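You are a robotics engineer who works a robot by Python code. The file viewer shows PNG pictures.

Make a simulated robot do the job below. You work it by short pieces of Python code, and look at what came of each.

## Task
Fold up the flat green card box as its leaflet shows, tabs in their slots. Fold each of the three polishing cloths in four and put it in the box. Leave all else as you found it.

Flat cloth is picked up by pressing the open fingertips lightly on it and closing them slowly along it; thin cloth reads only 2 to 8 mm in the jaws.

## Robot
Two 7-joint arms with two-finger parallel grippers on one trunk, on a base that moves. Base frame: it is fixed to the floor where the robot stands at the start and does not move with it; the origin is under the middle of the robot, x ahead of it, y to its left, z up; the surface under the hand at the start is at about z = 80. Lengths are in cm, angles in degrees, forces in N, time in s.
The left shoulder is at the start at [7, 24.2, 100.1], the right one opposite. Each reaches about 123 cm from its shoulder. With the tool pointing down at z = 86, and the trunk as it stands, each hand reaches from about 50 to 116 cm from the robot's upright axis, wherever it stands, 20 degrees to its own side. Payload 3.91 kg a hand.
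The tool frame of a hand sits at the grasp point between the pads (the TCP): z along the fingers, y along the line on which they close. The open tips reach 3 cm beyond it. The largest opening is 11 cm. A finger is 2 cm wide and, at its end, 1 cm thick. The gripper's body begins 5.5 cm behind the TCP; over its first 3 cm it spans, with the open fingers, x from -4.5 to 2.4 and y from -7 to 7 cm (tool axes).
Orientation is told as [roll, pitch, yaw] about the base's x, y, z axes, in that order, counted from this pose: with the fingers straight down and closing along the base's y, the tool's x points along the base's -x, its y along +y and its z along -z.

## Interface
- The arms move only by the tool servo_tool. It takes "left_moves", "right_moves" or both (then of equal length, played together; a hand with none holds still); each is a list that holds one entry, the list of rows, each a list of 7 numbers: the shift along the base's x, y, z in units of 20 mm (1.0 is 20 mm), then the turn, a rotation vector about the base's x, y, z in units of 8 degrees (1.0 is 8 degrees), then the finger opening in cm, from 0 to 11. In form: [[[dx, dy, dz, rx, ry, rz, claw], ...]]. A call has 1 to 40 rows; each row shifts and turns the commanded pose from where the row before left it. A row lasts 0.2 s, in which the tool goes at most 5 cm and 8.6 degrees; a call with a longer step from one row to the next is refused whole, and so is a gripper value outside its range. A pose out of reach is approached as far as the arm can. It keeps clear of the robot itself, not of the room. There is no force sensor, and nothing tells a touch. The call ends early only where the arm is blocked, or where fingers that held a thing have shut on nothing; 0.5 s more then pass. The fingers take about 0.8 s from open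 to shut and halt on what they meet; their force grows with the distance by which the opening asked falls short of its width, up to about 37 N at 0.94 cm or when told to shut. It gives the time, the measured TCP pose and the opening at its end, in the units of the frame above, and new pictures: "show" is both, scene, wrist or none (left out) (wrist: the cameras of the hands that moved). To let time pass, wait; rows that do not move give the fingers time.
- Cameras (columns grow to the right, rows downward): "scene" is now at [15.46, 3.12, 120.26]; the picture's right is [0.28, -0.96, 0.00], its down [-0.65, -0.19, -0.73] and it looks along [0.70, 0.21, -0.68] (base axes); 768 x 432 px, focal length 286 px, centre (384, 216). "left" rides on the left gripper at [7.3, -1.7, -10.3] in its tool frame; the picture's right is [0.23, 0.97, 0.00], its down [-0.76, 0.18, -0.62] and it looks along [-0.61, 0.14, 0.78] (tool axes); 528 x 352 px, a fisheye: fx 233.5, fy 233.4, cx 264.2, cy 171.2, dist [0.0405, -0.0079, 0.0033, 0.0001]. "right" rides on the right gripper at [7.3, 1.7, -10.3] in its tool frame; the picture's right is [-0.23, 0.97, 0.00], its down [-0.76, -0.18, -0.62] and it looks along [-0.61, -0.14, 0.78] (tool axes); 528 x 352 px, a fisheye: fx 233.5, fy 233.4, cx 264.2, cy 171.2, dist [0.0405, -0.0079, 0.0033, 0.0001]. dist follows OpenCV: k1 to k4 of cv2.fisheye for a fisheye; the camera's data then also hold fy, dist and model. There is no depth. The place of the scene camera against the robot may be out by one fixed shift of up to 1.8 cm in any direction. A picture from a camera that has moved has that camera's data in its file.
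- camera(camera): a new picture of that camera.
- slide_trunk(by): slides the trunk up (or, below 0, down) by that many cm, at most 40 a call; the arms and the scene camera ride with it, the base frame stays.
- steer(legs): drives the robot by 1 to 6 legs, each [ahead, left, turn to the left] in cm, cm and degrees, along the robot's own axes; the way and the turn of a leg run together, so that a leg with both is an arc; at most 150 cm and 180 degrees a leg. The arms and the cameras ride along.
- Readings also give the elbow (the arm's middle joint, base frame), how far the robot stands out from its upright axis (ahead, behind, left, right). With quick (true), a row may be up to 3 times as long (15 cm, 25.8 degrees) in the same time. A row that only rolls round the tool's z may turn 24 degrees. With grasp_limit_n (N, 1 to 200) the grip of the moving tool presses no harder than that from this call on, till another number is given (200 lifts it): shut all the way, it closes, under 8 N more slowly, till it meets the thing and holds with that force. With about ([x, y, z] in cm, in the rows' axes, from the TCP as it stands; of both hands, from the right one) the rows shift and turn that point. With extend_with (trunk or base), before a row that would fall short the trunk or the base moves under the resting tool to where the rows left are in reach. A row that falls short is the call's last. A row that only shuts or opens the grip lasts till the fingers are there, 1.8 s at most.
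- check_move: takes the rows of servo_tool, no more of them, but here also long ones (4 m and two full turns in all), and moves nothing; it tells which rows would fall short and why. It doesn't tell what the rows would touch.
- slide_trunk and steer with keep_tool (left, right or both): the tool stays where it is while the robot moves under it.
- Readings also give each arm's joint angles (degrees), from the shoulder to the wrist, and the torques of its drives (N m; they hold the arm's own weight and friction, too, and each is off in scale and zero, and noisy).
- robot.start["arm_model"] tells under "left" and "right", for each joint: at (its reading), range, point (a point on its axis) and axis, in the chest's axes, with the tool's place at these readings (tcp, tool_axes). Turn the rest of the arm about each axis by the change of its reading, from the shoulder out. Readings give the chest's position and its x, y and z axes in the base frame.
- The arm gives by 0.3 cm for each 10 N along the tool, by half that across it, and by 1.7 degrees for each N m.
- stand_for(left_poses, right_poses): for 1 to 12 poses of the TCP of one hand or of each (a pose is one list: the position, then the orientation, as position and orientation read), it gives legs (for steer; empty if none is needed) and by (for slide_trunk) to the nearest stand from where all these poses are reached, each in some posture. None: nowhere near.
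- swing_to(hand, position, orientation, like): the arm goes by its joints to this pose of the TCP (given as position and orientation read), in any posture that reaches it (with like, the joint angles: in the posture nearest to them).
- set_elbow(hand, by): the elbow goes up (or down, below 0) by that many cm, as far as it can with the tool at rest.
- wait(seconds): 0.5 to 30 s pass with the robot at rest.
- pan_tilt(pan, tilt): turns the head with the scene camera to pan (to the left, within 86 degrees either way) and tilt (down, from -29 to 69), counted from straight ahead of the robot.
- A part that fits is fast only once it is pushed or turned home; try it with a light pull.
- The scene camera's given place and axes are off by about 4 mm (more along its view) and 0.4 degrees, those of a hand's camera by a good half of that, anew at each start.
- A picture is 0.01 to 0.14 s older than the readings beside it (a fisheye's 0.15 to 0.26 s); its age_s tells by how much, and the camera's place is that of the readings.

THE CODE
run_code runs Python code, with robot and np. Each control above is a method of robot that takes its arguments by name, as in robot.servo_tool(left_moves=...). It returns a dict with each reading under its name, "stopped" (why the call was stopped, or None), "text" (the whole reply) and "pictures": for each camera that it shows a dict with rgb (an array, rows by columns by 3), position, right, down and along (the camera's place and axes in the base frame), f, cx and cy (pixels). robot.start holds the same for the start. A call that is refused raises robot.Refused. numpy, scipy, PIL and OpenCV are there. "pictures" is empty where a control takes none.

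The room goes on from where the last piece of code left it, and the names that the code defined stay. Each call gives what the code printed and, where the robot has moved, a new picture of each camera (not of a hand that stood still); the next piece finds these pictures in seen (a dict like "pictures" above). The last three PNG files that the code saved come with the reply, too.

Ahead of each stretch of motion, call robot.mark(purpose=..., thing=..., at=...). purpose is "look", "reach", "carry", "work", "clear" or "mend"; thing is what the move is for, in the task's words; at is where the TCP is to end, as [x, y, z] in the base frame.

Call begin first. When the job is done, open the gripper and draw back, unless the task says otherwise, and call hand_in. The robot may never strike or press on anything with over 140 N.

Request:
begin()

```text
The code runs in /workdir/runs/start0.
t: 0.0
left_position: [66.1, 58.33, 93.12]
left_orientation: [0.0, 0.1, 0.0]
left_finger_gap: 11.0
left_joint angles: [114.4, 79.7, -103.5, 106.3, 96.8, -98.6, 26.6]
left_joint torques: [25.56, -19.69, 18.64, 0.07, -0.44, -0.36, -0.44]
left_elbow: [19.4, 76.8, 104.8]
right_position: [87.95, -11.25, 98.04]
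right_orientation: [-0.1, 0.0, 0.1]
right_finger_gap: 11.0
right_joint angles: [101.3, 30.8, -88.1, 83.1, 98.4, -98.4, 53.0]
right_joint torques: [46.78, -2.32, 22.32, -2.59, -0.28, 0.67, -0.18]
right_elbow: [54.4, -48.8, 109.7]
trunk travel left (down, up): [-44.6, 49.4]
robot x, y, heading: [-0.65, -0.18, 0.0]
stands out: [94.0, 27.0, 85.0, 57.0]
chest position: [0.91, 0.3, 100.04]
chest axes: [[1.0, -0.0002, -0.0091], [0.0001, 1.0, -0.003], [0.0091, 0.003, 1.0]]
head pan, tilt: [16.4, 42.3]
at 0 s; pictures: scene, right, left
```

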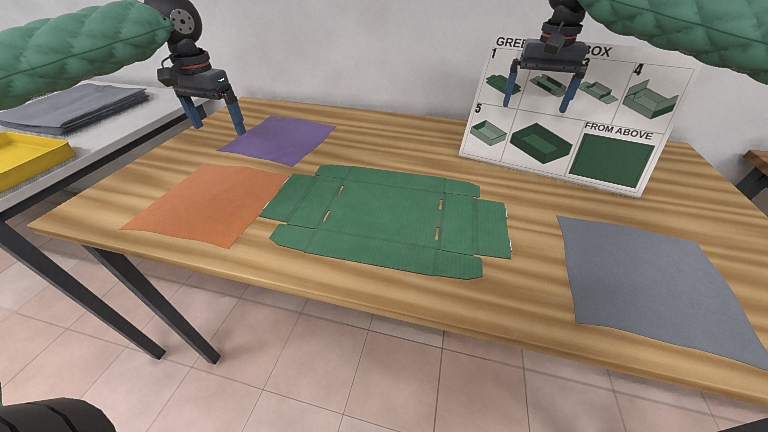

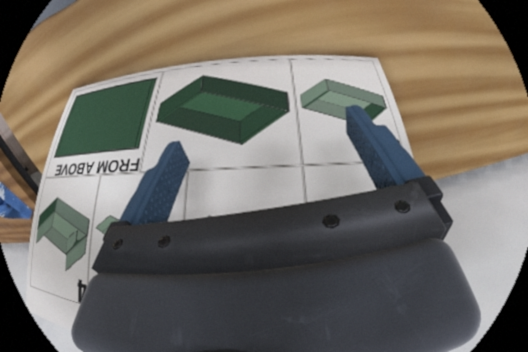

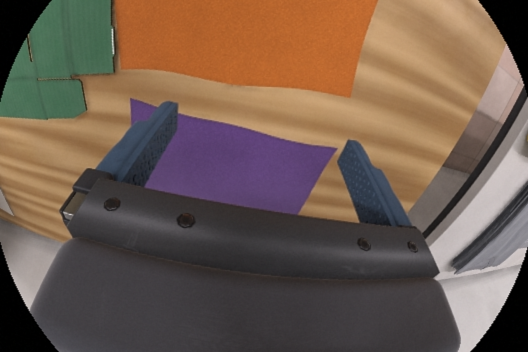

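```python
from PIL import Image
import cv2, json
S=robot.start
print(S.keys())
for k,v in S['pictures'].items():
    print(k,{a:(b if a!='rgb' else b.shape) for a,b in v.items()})
print(S['arm_model'])
def crop(p,x0,y0,x1,y1,s,name):
    im=Image.fromarray(p['rgb'] if isinstance(p,dict) else p).crop((x0,y0,x1,y1)).resize((int((x1-x0)*s),int((y1-y0)*s)),Image.LANCZOS); im.save(name)
sc=S['pictures']['scene']
crop(sc,440,20,720,210,5,'a.png')
crop(sc,240,140,540,300,5,'b.png')
```

```text
dict_keys(['stopped', 'text', 't', 'left_position', 'left_orientation', 'left_finger_gap', 'left_joint angles', 'left_joint torques', 'left_elbow', 'right_position', 'right_orientation', 'right_finger_gap', 'right_joint angles', 'right_joint torques', 'right_elbow', 'trunk travel left (down, up)', 'robot x, y, heading', 'stands out', 'chest position', 'chest axes', 'head pan, tilt', 'pictures', 'arm_model'])
scene {'position': array([ 15.46,   3.12, 120.26]), 'right': array([ 2.828e-01, -9.592e-01,  3.000e-04]), 'down': array([-0.6528, -0.1927, -0.7326]), 'along': array([ 0.7027,  0.207 , -0.6807]), 'f': 285.5, 'cx': 384.0, 'cy': 216.0, 'age_s': 0.041, 'rgb': (432, 768, 3)}
right {'position': array([ 80.58,  -9.54, 108.29]), 'right': array([2.269e-01, 9.739e-01, 9.000e-04]), 'down': array([ 0.7617, -0.178 ,  0.623 ]), 'along': array([ 0.6069, -0.1406, -0.7822]), 'f': 233.5, 'cx': 264.2, 'cy': 171.2, 'fy': 233.4, 'dist': array([ 0.0405, -0.0079,  0.0033,  0.0001]), 'model': 'fisheye', 'age_s': 0.212, 'rgb': (352, 528, 3)}
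left {'position': array([ 58.75,  56.56, 103.36]), 'right': array([-0.2269,  0.9739,  0.0026]), 'down': array([0.7628, 0.176 , 0.6222]), 'along': array([ 0.6056,  0.1432, -0.7828]), 'f': 233.5, 'cx': 264.2, 'cy': 171.2, 'fy': 233.4, 'dist': array([ 0.0405, -0.0079,  0.0033,  0.0001]), 'model': 'fisheye', 'age_s': 0.23, 'rgb': (352, 528, 3)}
{'left': {'at': [114.39, 79.65, -103.49, 106.25, 96.79, -98.61, 26.63], 'range': [[-66.0, 170.0], [-23.0, 147.0], [-147.0, 147.0], [2.0, 144.0], [-164.0, 164.0], [-115.0, 115.0], [-172.0, 172.0]], 'point': [[6.08, 15.29, 0.18], [6.08, 23.95, 0.2], [8.73, 39.91, 1.48], [18.48, 76.49, 5.16], [34.14, 72.73, 8.21], [64.07, 57.68, 13.68], [64.16, 57.71, 8.18]], 'axis': [[0.0, -1.0, -0.003], [-0.4212, -0.0027, 0.907], [-0.1629, -0.9835, -0.0786], [0.2014, 0.0448, -0.9785], [-0.8817, 0.4435, -0.1612], [-0.4475, -0.8942, -0.0122], [-0.0159, -0.0057, 0.9999]], 'slides': [False, False, False, False, False, False, False], 'tcp': [64.38, 57.79, -5.32], 'tool_axes': [[-0.9999, -0.0006, -0.0159], [-0.0007, 1.0, 0.0057], [0.0159, 0.0057, -0.9999]]}, 'right': {'at': [101.29, 30.79, -88.06, 83.07, 98.43, -98.41, 52.99], 'range': [[-66.0, 170.0], [-23.0, 147.0], [-147.0, 147.0], [2.0, 144.0], [-164.0, 164.0], [-115.0, 115.0], [-172.0, 172.0]], 'point': [[6.09, -15.88, 0.08], [6.09, -24.55, 0.06], [19.73, -32.86, 2.89], [53.39, -49.07, 10.01], [65.72, -38.73, 13.15], [85.81, -11.91, 18.59], [85.9, -11.88, 13.09]], 'axis': [[0.0, -1.0, -0.003], [0.2047, 0.0029, -0.9788], [0.8408, -0.5124, 0.1743], [-0.2215, -0.0319, 0.9746], [0.5917, 0.79, 0.1604], [0.7992, -0.6009, 0.0116], [0.0178, 0.0044, -0.9998]], 'slides': [False, False, False, False, False, False, False], 'tcp': [86.15, -11.82, -0.41], 'tool_axes': [[-0.9998, -0.0013, -0.0178], [-0.0014, 1.0, 0.0044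], [0.0178, 0.0044, -0.9998]]}}
at 0 s; pictures: a.png, b.png
```

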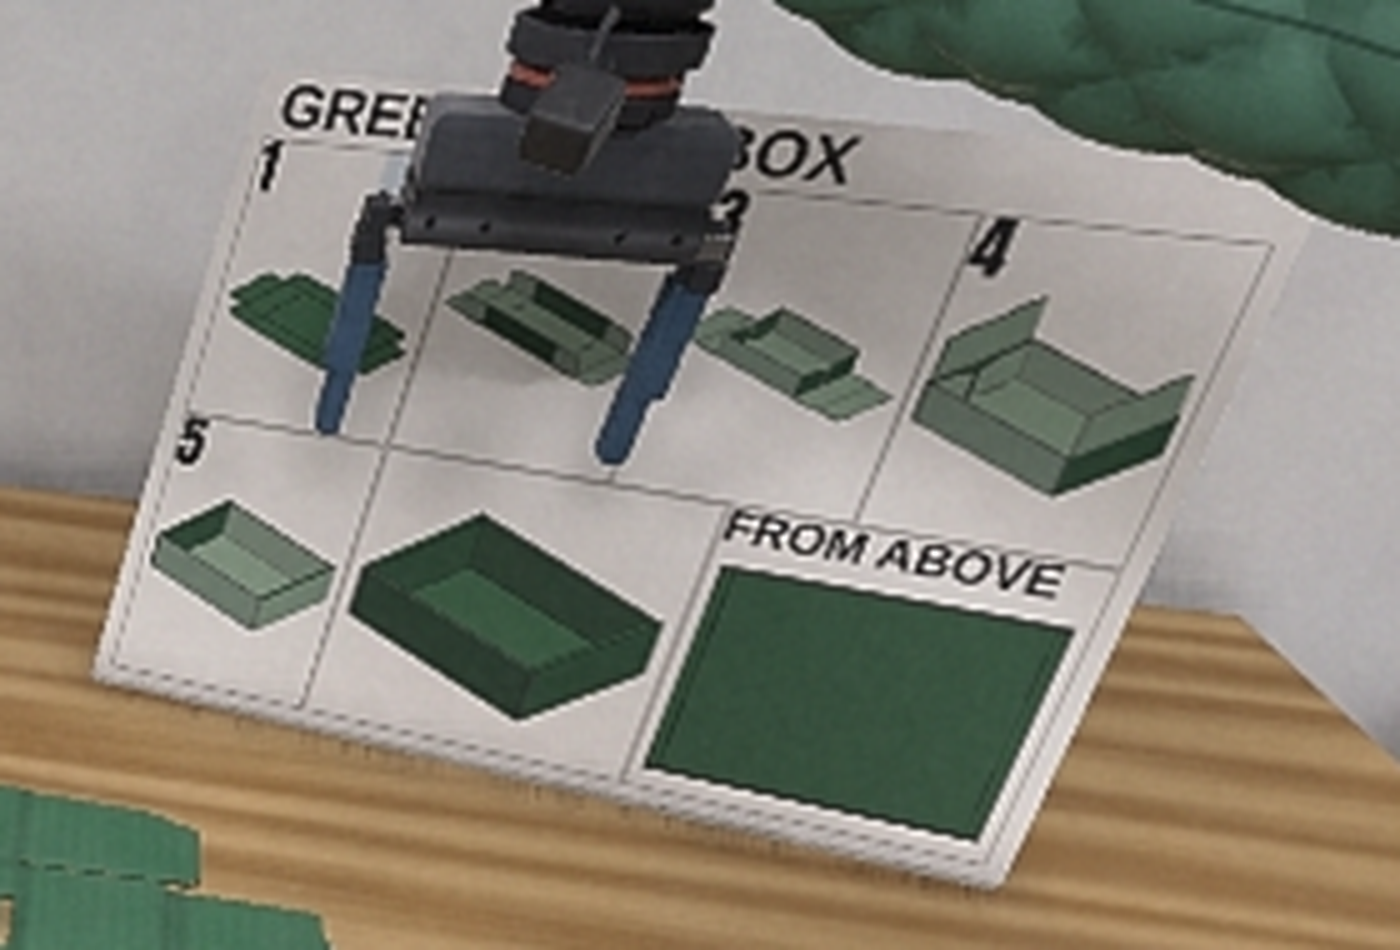

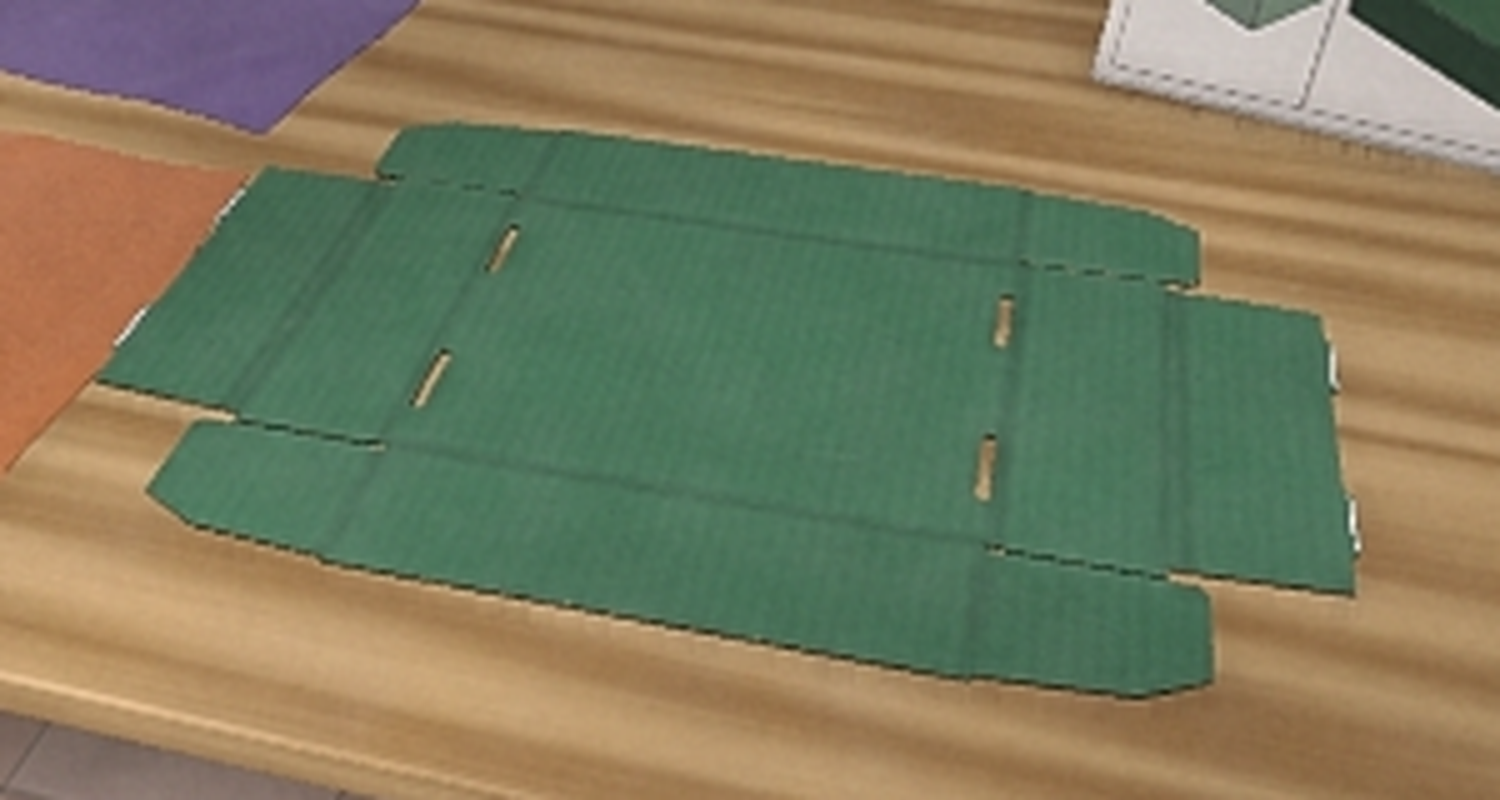

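```python
def proj(p,P):
    P=np.asarray(P,float); d=P-np.array(p['position'])
    x=d@np.array(p['right']); y=d@np.array(p['down']); z=d@np.array(p['along'])
    if p.get('model')=='fisheye':
        r=np.hypot(x,y); th=np.arctan2(r,z); k=p['dist']
        td=th*(1+k[0]*th**2+k[1]*th**4+k[2]*th**6+k[3]*th**8)
        s=td/np.maximum(r,1e-9)
        return np.stack([p['cx']+p['f']*x*s,p['cy']+p['fy']*y*s],-1)
    z=np.where(z>1e-3,z,1e-3)
    return np.stack([p['cx']+p['f']*x/z,p['cy']+p['f']*y/z],-1)
def ray(p,u,v):
    if p.get('model')=='fisheye':
        a=(u-p['cx'])/p['f']; b=(v-p['cy'])/p['fy']; td=np.hypot(a,b); th=td; k=p['dist']
        for _ in range(20):
            th=th-(th*(1+k[0]*th**2+k[1]*th**4+k[2]*th**6+k[3]*th**8)-td)/(1+3*k[0]*th**2+5*k[1]*th**4+7*k[2]*th**6+9*k[3]*th**8)
        s=np.sin(th)/max(td,1e-9); d=np.array([a*s,b*s,np.cos(th)])
    else:
        d=np.array([(u-p['cx'])/p['f'],(v-p['cy'])/p['f'],1.0]); d/=np.linalg.norm(d)
    return d[0]*np.array(p['right'])+d[1]*np.array(p['down'])+d[2]*np.array(p['along'])
def hit(p,u,v,z=80):
    r=ray(p,u,v); o=np.array(p['position']); return o+r*(z-o[2])/r[2]
def tri(obs):
    A=np.zeros((3,3)); b=np.zeros(3)
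    for p,u,v in obs:
        r=ray(p,u,v); M=np.eye(3)-np.outer(r,r); A+=M; b+=M@np.array(p['position'])
    X=np.linalg.solve(A,b)
    return X,[np.round(proj(p,X)-[u,v],1) for p,u,v in obs]
def ortho(p,x0,x1,y0,y1,z=80,s=10,name=None,grid=5):
    # picture: up = +x, left = +y
    H=int((x1-x0)*s); W=int((y1-y0)*s)
    xs=x1-(np.arange(H)+.5)/s; ys=y1-(np.arange(W)+.5)/s
    X,Y=np.meshgrid(xs,ys,indexing='ij')
    uv=proj(p,np.stack([X,Y,np.full_like(X,z)],-1)).astype(np.float32)
    im=cv2.remap(p['rgb'],uv[...,0],uv[...,1],cv2.INTER_CUBIC)
    raw=im.copy()
    if grid:
        ov=im.copy()
        for x in np.arange(np.ceil(x0/grid)*grid,x1,grid):
            r=int((x1-x)*s); cv2.line(ov,(0,r),(W,r),(255,255,255),1)
        for y in np.arange(np.ceil(y0/grid)*grid,y1,grid):
            c=int((y1-y)*s); cv2.line(ov,(c,0),(c,H),(255,255,255),1)
        im=cv2.addWeighted(ov,.3,im,.7,0)
        for x in np.arange(np.ceil(x0/grid)*grid,x1,grid):
            cv2.putText(im,'%g'%x,(2,int((x1-x)*s)-2),0,.45,(255,255,0),1)
        for y in np.arange(np.ceil(y0/grid)*grid,y1,grid):
            cv2.putText(im,'%g'%y,(int((y1-y)*s)+2,12),0,.45,(255,255,0),1)
    if name: Image.fromarray(im).save(name)
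    return raw
L0=S['pictures']['left']; R0=S['pictures']['right']
ortho(sc,25,115,-65,95,80,9,'a.png')
ortho(L0,40,100,20,90,80,14,'b.png')
crop(L0,0,0,200,140,6,'c.png')
```

```text
at 0 s; pictures: a.png, b.png, c.png
```

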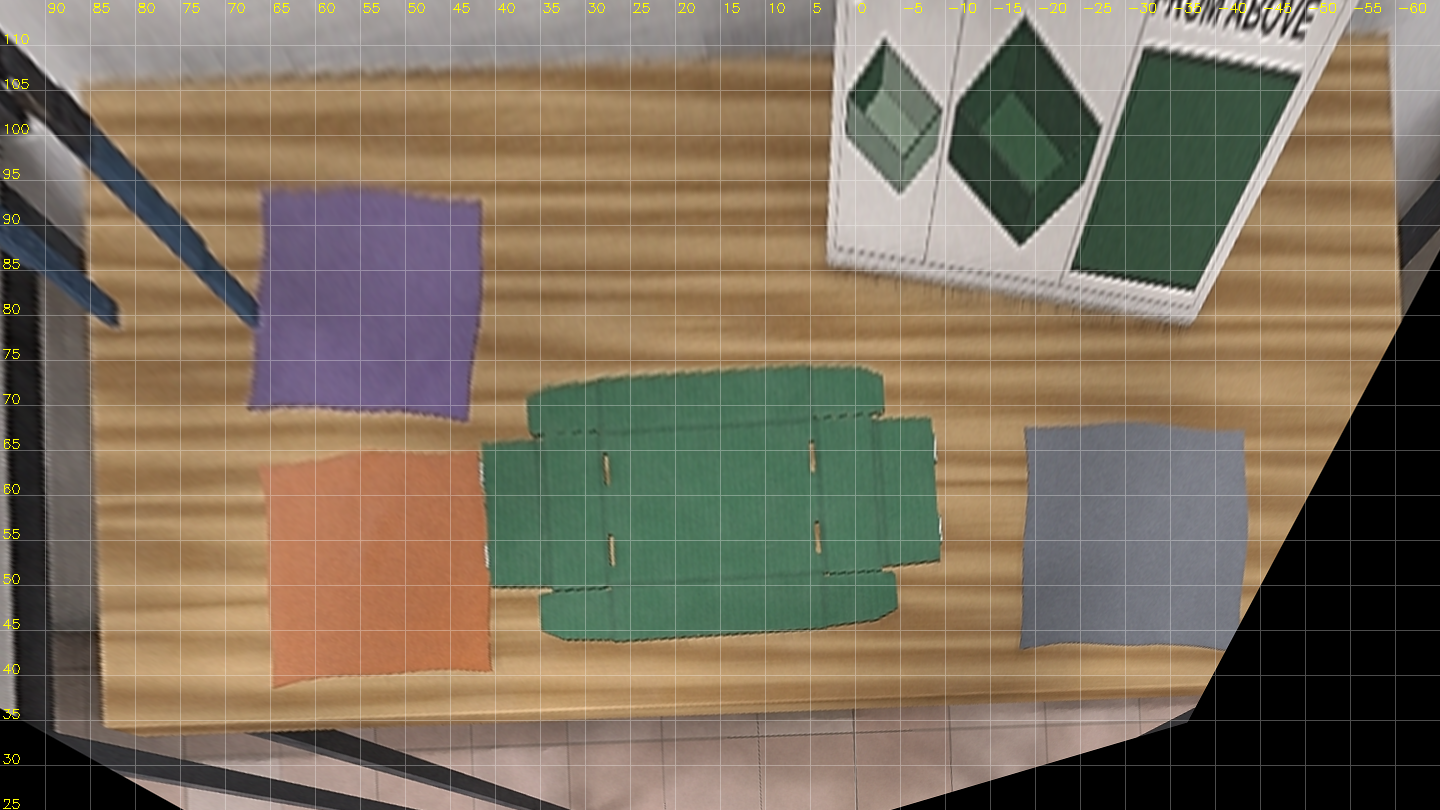

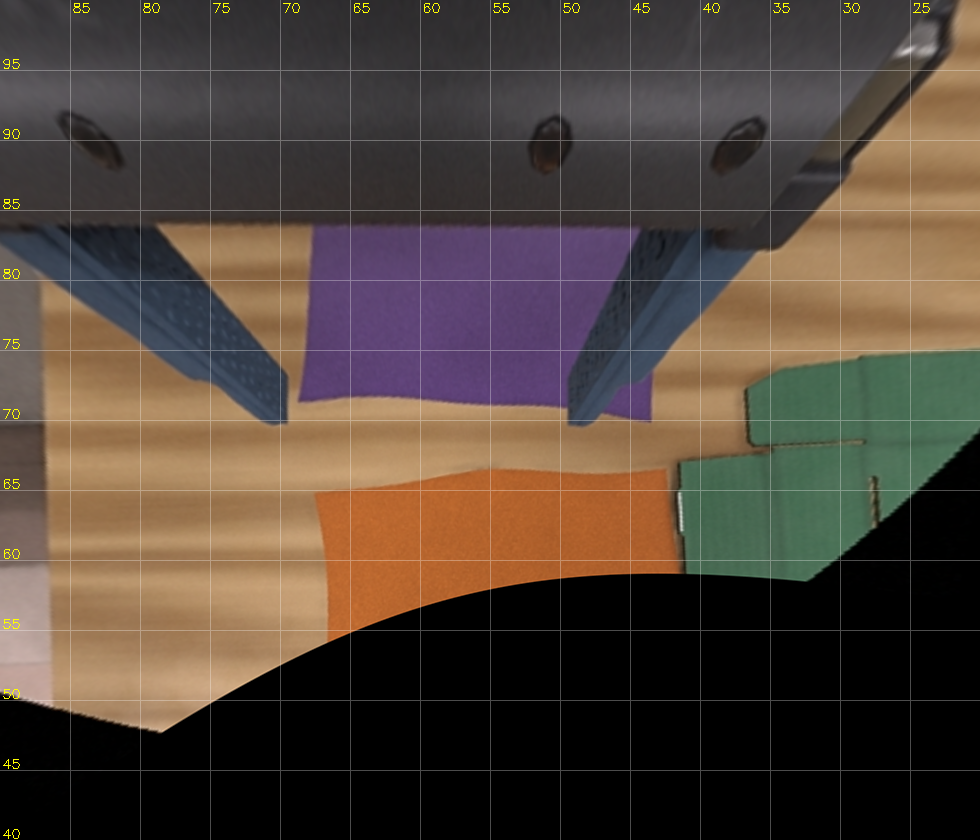

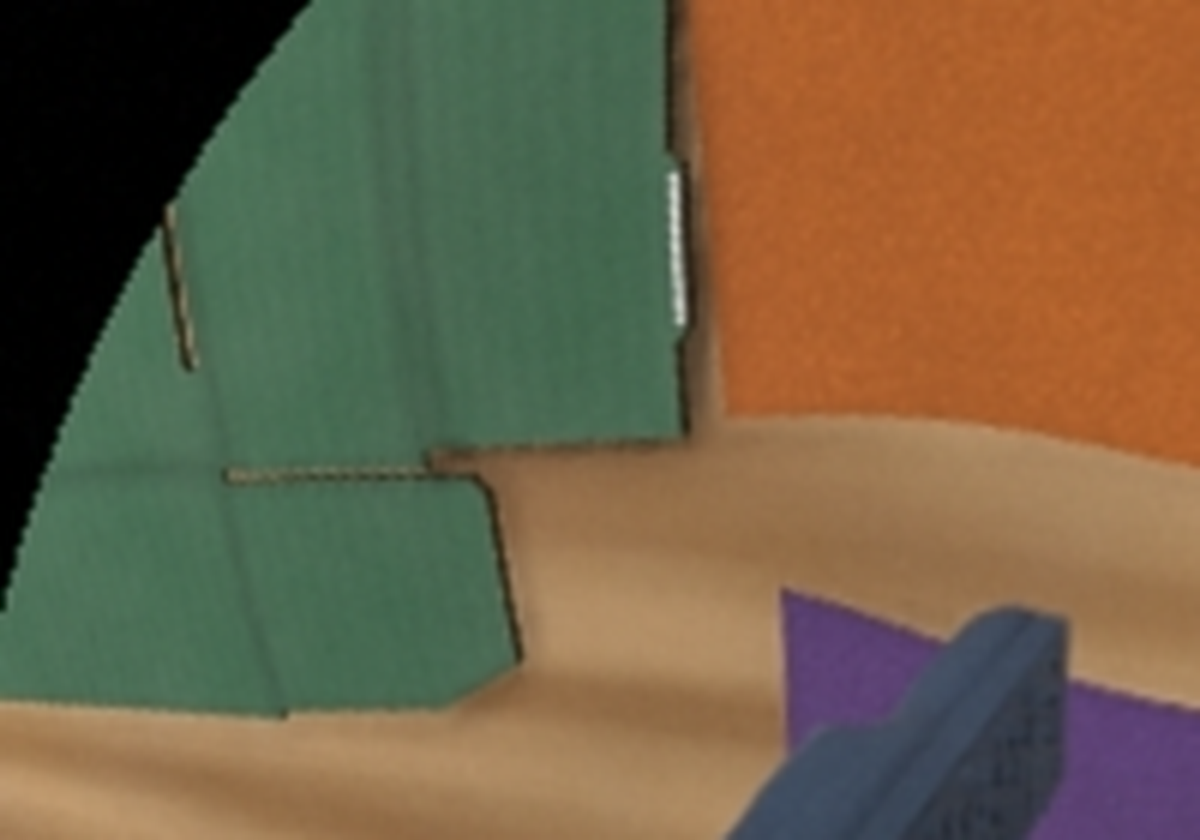

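```python
def avg(cam,n=6):
    ps=[robot.camera(camera=cam)['pictures'][cam] for _ in range(n)]
    p=dict(ps[-1]); p['rgb']=np.clip(np.mean([q['rgb'].astype(float) for q in ps],0)+.5,0,255).astype(np.uint8); return p
sc0=avg('scene'); L0=avg('left'); R0=avg('right')
from scipy.spatial.transform import Rotation as Rot
R_0=np.diag([-1.,1,-1])
def Rof(o): return Rot.from_euler('xyz',o,degrees=True).as_matrix()@R_0
def oof(R): return Rot.from_matrix(R@R_0.T).as_euler('xyz',degrees=True)
def gcrop(p,x0,y0,x1,y1,s,name,marks=(),step=10):
    im=cv2.resize(p['rgb'][y0:y1,x0:x1],None,fx=s,fy=s,interpolation=cv2.INTER_CUBIC)
    for x in range(-(-x0//step)*step,x1,step):
        c=int((x-x0+.5)*s); cv2.line(im,(c,0),(c,8),(255,255,0),1); cv2.putText(im,str(x),(c-10,20),0,.4,(255,255,0),1)
    for y in range(-(-y0//step)*step,y1,step):
        r=int((y-y0+.5)*s); cv2.line(im,(0,r),(8,r),(255,255,0),1); cv2.putText(im,str(y),(10,r+4),0,.4,(255,255,0),1)
    for m in marks:
        cv2.circle(im,(int((m[0]-x0+.5)*s),int((m[1]-y0+.5)*s)),3,(255,0,0),-1)
    if name: Image.fromarray(im).save(name)
    return im
def tipcorners(pos,ori,gap):
    R=Rof(ori); return np.array([np.array(pos)+R@np.array([x,s*(gap/2+y),3]) for s in(-1,1) for x in(-1,1) for y in(0,1)])
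tl=tipcorners(S['left_position'],S['left_orientation'],11); tr=tipcorners(S['right_position'],S['right_orientation'],11)
a=gcrop(sc0,170,85,260,145,10,None,proj(sc0,tl)); b=gcrop(sc0,490,65,580,125,10,None,proj(sc0,tr))
Image.fromarray(np.vstack([a,b])).save('a.png')
gcrop(L0,90,80,430,240,4,'b.png',proj(L0,tl),20)
gcrop(R0,90,80,430,240,4,'c.png',proj(R0,tr),20)
```

```text
at 0 s; pictures: a.png, b.png, c.png
```

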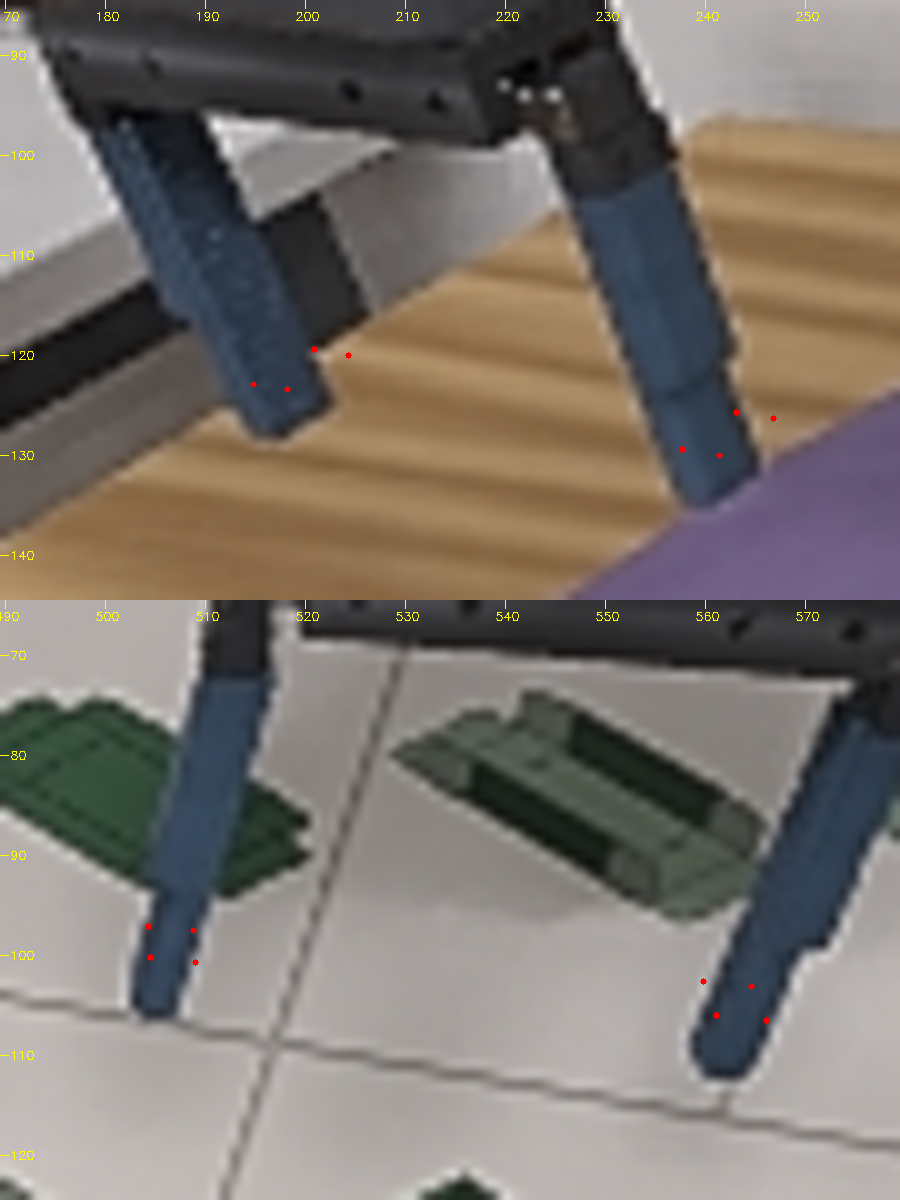

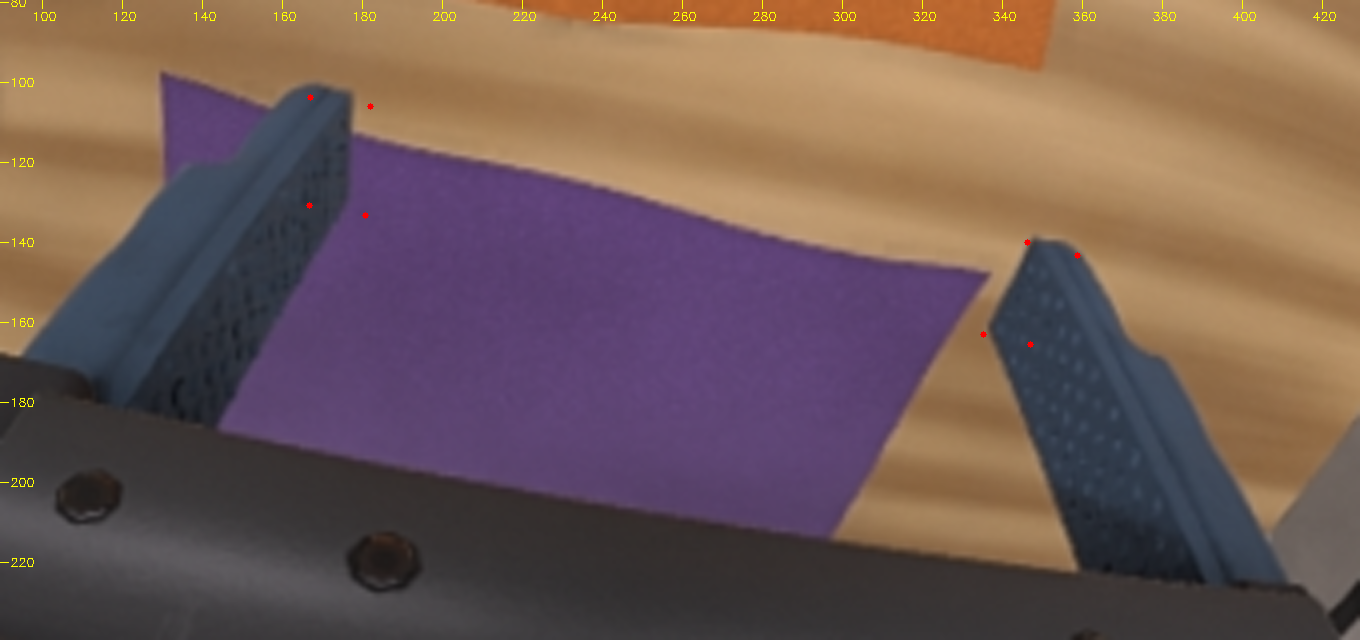

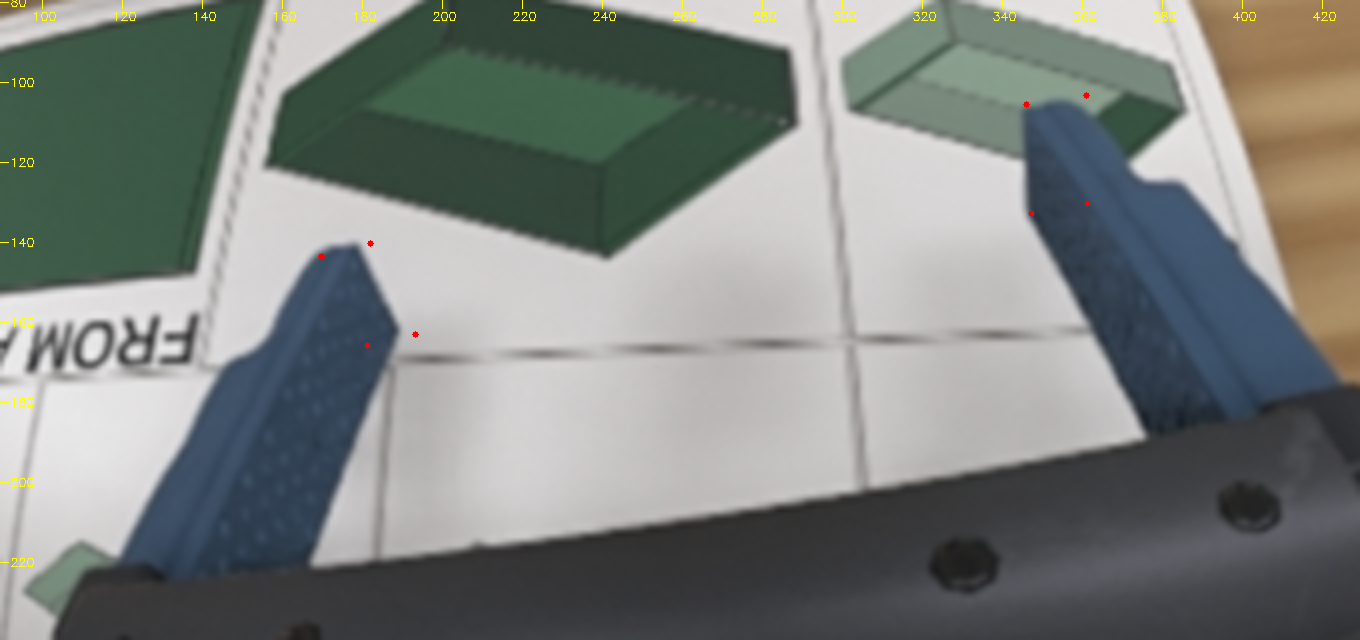

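```python
gcrop(sc0,200,130,360,230,9,'a.png')
gcrop(L0,0,0,160,130,9,'b.png')
gcrop(sc0,400,160,540,290,9,'c.png')
```

```text
at 0 s; pictures: a.png, b.png, c.png
```

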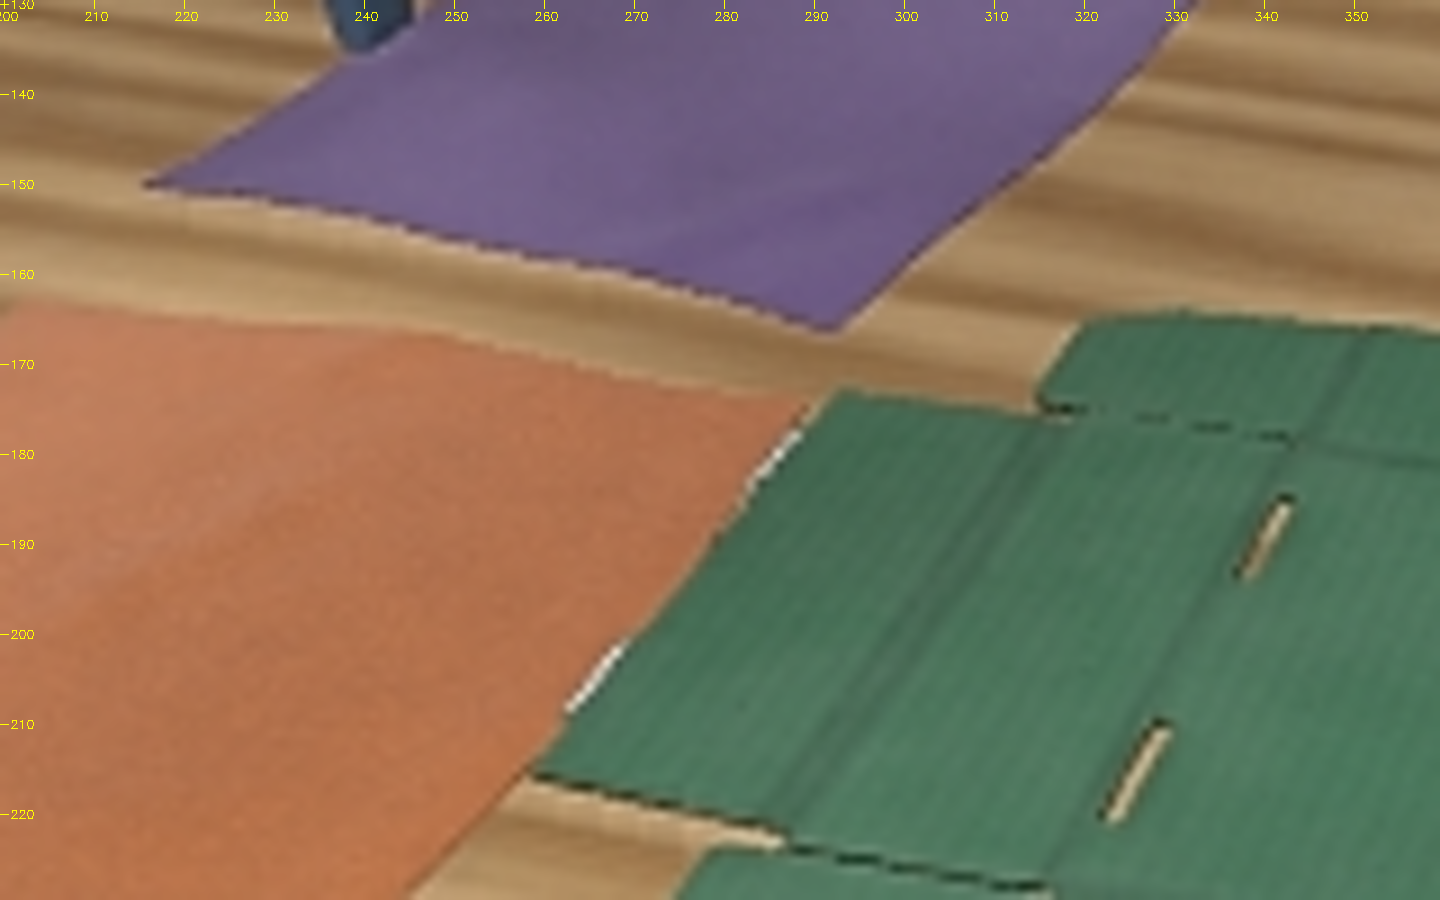

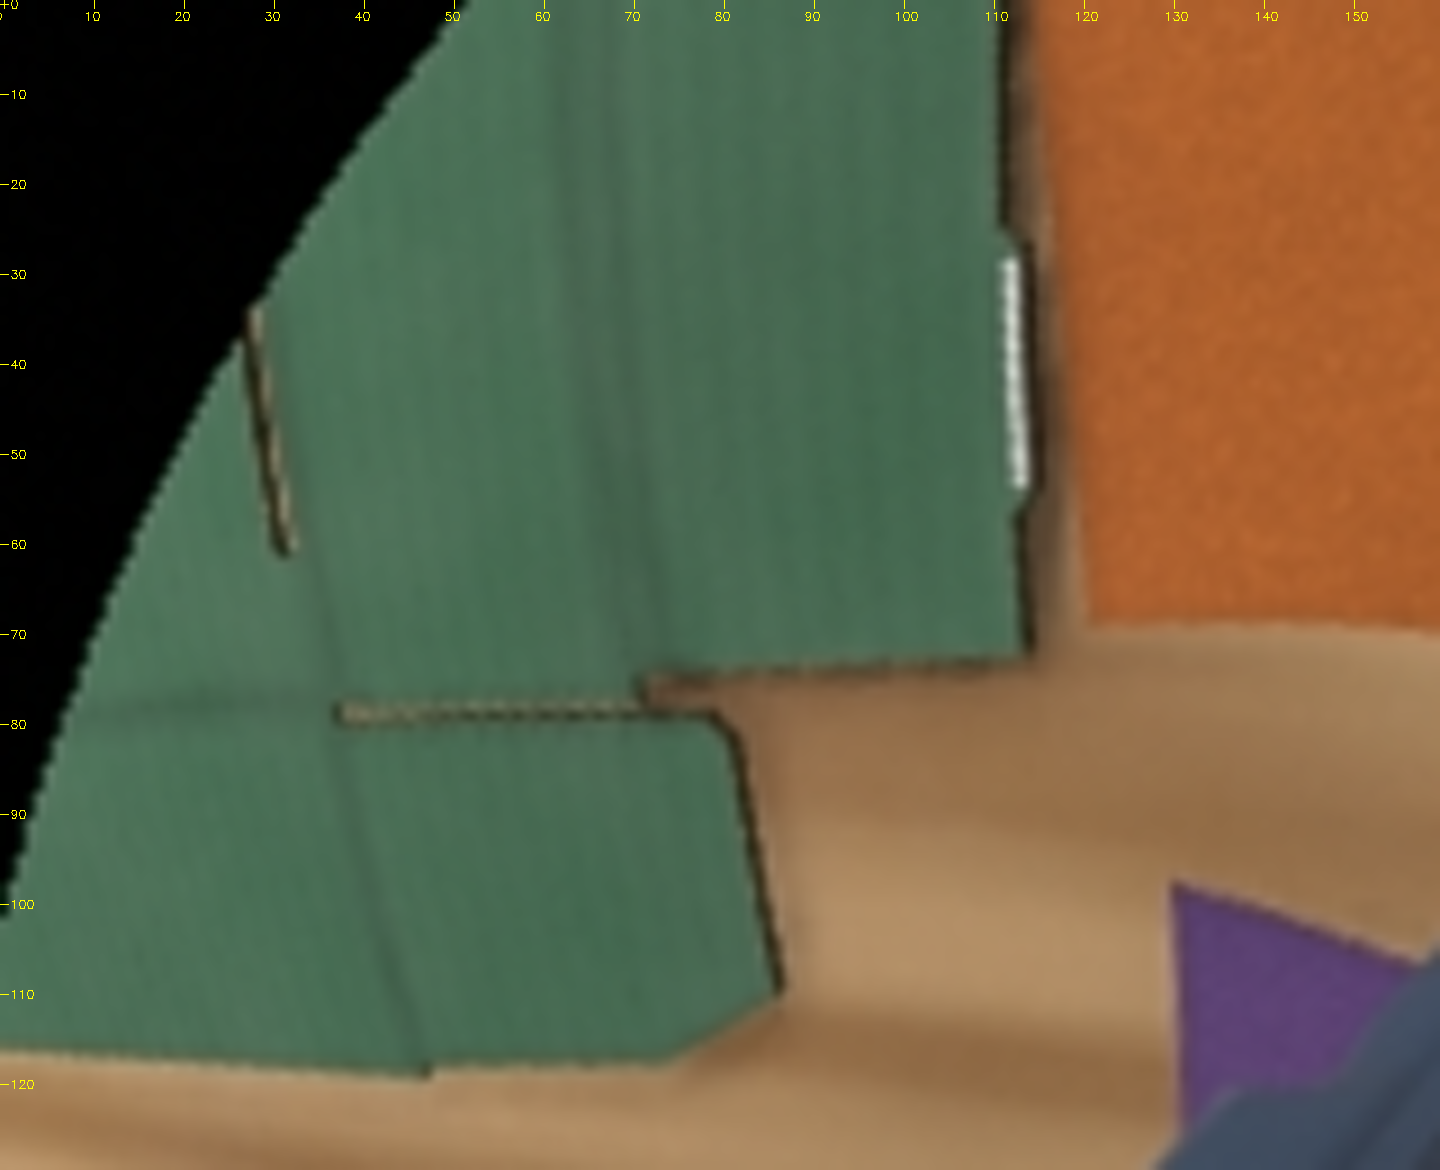

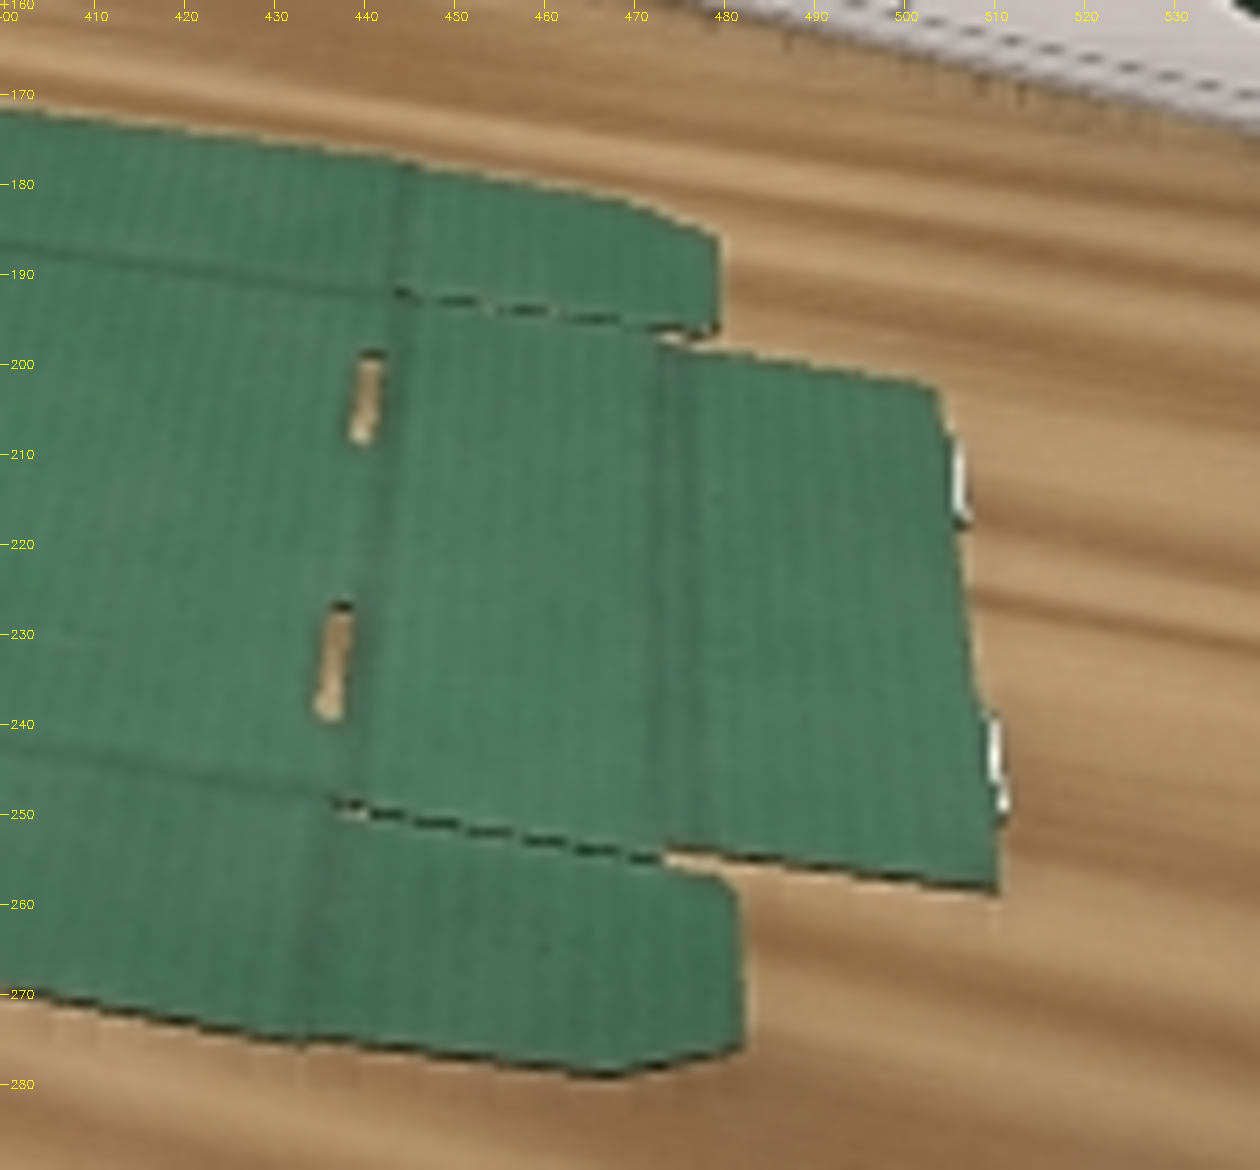

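```python
from scipy.optimize import least_squares
def adj(p,d,rv=(0,0,0)):
    q=dict(p); q['position']=np.array(p['position'])+d; Rm=Rot.from_rotvec(np.radians(rv)).as_matrix()
    for k in('right','down','along'): q[k]=Rm@np.array(p[k])
    return q
common=[((215,150),(337,147.5)),((292,166.7),(129.5,97.3)),((201.5,163),(350,96.5)),((289.8,174),(120.3,69))]
# fingertips: shift seen against the prediction (centre of the tip face)
tips=[(tl[:4].mean(0),(240.7,133.0)),(tl[4:].mean(0),(197.7,126.0)),(tr[:4].mean(0),(561.7,110.3)),(tr[4:].mean(0),(505.0,104.8))]
for P,o in tips: print(proj(sc0,P),o)
def res(x):
    s=adj(sc0,x[:3],x[4:7]); l=adj(L0,x[7:10],x[10:13]); r=[]
    for a,b in common:
        P=hit(l,*b,x[3]+.1); r+=list((proj(s,P)-a)/.6)
    for P,o in tips: r+=list((proj(s,P)-o)/.6)
    r+=list(x[:3]/1.0)+list(x[4:7]/.3)+list(x[7:10]/.15)+list(x[10:13]/.2)+[(x[3]-80)/.7]
    return r
x0=np.zeros(13); x0[3]=80
f=least_squares(res,x0); print(np.round(f.x,2),np.round(f.fun,1))
s=adj(sc0,f.x[:3],f.x[4:7]); l=adj(L0,f.x[7:10],f.x[10:13])
for n,a,b in [('inner corner',(292.7,172.7),(113,72.5)),('base corner',(343.5,178.5),(37,79)),('wall corner',(351.5,165.5),(47,119.3)),('ear tip',(319.5,165.3),(85.7,110.5)),('slot',(342.7,185),(31.5,61.3)),('outer corner',(314.5,175.5),(70.5,76))]:
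    print(n,tri([(s,*a),(l,*b)]))
```

```text
[242.32742934 127.88868955] (240.7, 133.0)
[199.65769211 121.47112758] (197.7, 126.0)
[562.92523454 104.57911274] (561.7, 110.3)
[506.69272074  98.9263301 ] (505.0, 104.8)
[ 8.600e-01 -4.000e-02  7.700e-01  8.009e+01 -8.000e-02 -1.300e-01
  1.000e-02  8.000e-02 -6.000e-02  1.000e-02 -6.000e-02 -6.000e-02
  3.000e-02] [ 0.   0.   0.4  0.1 -0.3 -0.5 -0.6  0.6  0.  -0.2  0.5  0.3 -0.5  0.1
  0.5 -0.6  0.9 -0.   0.8 -0.3 -0.4  0.   0.5 -0.4  0.  -0.3 -0.3  0.2
  0.1]
inner corner (array([66.94573395, 41.64084759, 80.57393146]), [array([-0.1,  0.1]), array([-0.2,  0.2])])
base corner (array([68.4137744 , 28.64507178, 80.46600468]), [array([-0.1,  0.1]), array([-0.1,  0.1])])
wall corner (array([74.44117076, 28.89733713, 80.42396753]), [array([-0.,  0.]), array([-0.,  0.])])
ear tip (array([72.20965803, 36.87246223, 80.41665467]), [array([ 0. , -0.1]), array([ 0.1, -0.1])])
slot (array([66.03950096, 27.89495226, 80.33808166]), [array([-0.1,  0.1]), array([-0.2,  0.2])])
outer corner (array([67.41038346, 35.70442257, 80.8464992 ]), [array([ 0.5, -0.7]), array([ 1. , -1.5])])
at 0 s; pictures: none, as the robot has not moved
```

```python
SC_D=f.x[:3].copy(); SC_R=f.x[4:7].copy()
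s0=adj(sc0,SC_D,SC_R)
ortho(s0,40,80,-14,46,80.35,25,'a.png',grid=2)
ortho(s0,30,115,-65,95,80.15,9,'b.png')
```

```text
at 0 s; pictures: a.png, b.png
```

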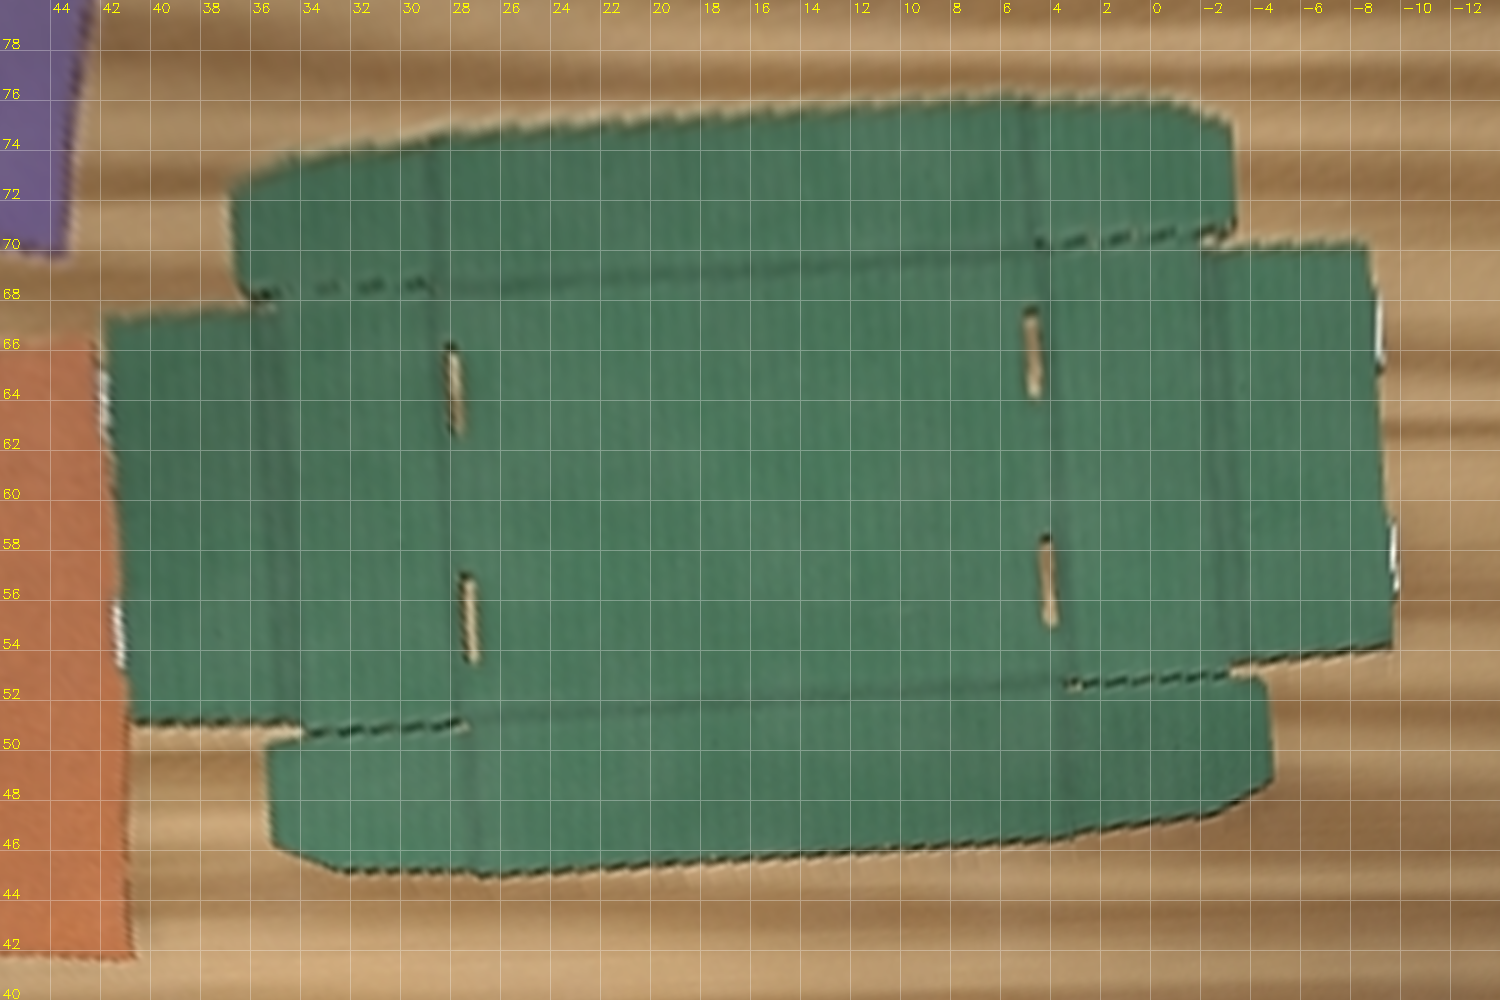

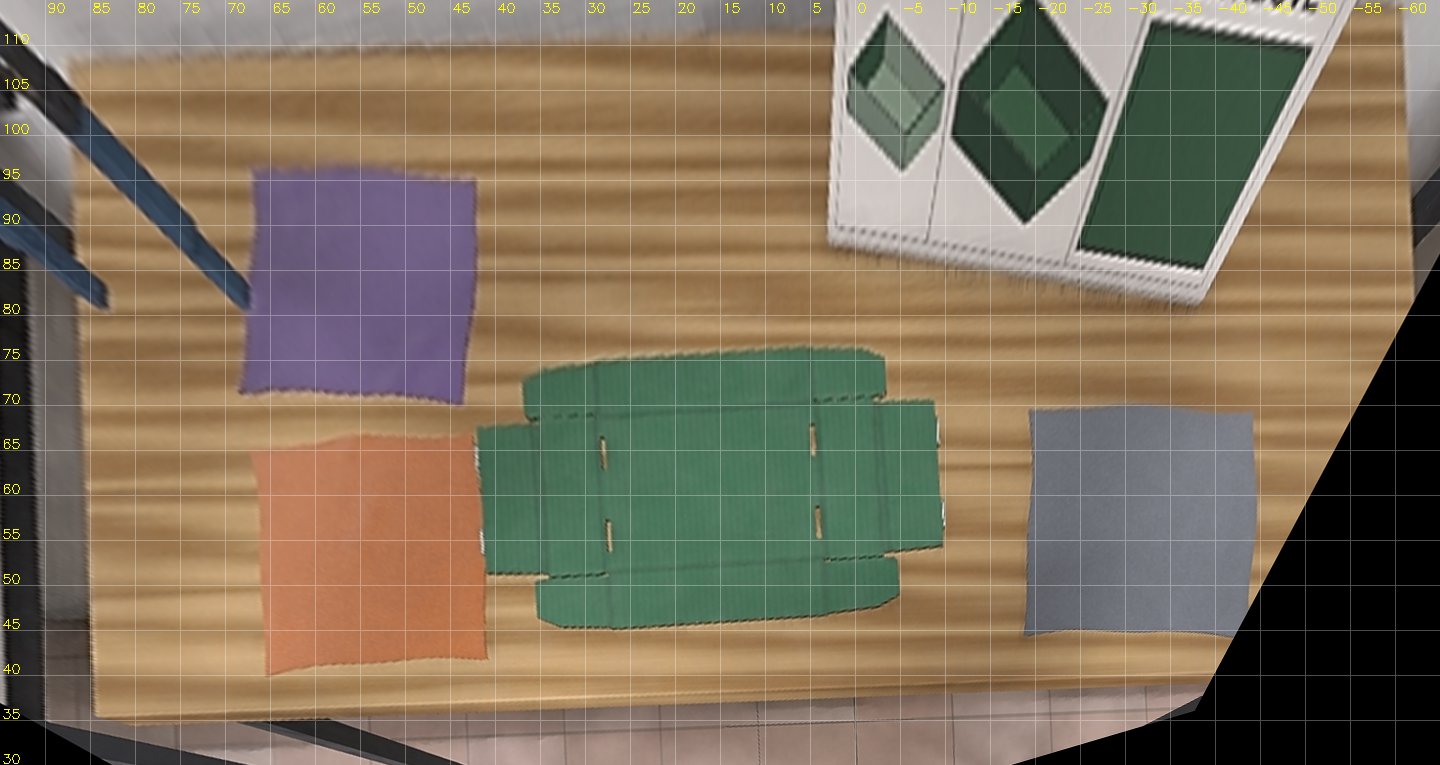

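```python
robot.mark(purpose="look",thing="room to the left, before stepping in front of the green card box",at=S['left_position'])
r=robot.pan_tilt(pan=62,tilt=35); print(r['text'])
```

```text
t: 1.5
left_position: [66.11, 58.36, 93.12]
left_orientation: [-0.1, 0.2, 0.0]
left_finger_gap: 11.0
left_joint angles: [114.4, 79.6, -103.5, 106.2, 96.8, -98.6, 26.6]
left_joint torques: [25.19, -18.77, 18.65, 0.59, -0.35, -0.27, -0.48]
left_elbow: [19.5, 76.8, 104.8]
right_position: [87.93, -11.25, 98.07]
right_orientation: [-0.1, 0.1, 0.1]
right_finger_gap: 11.0
right_joint angles: [101.3, 30.8, -88.1, 83.1, 98.4, -98.5, 53.0]
right_joint torques: [47.02, -1.31, 22.07, -1.7, -0.31, 0.69, 0.04]
right_elbow: [54.4, -48.7, 109.7]
trunk travel left (down, up): [-44.6, 49.4]
robot x, y, heading: [-0.65, -0.18, 0.0]
stands out: [94.0, 27.0, 85.0, 57.0]
chest position: [0.91, 0.3, 100.04]
chest axes: [[1.0, -0.0002, -0.0091], [0.0002, 1.0, -0.003], [0.0091, 0.003, 1.0]]
head pan, tilt: [62.0, 35.0]
at 2 s; pictures: scene
```

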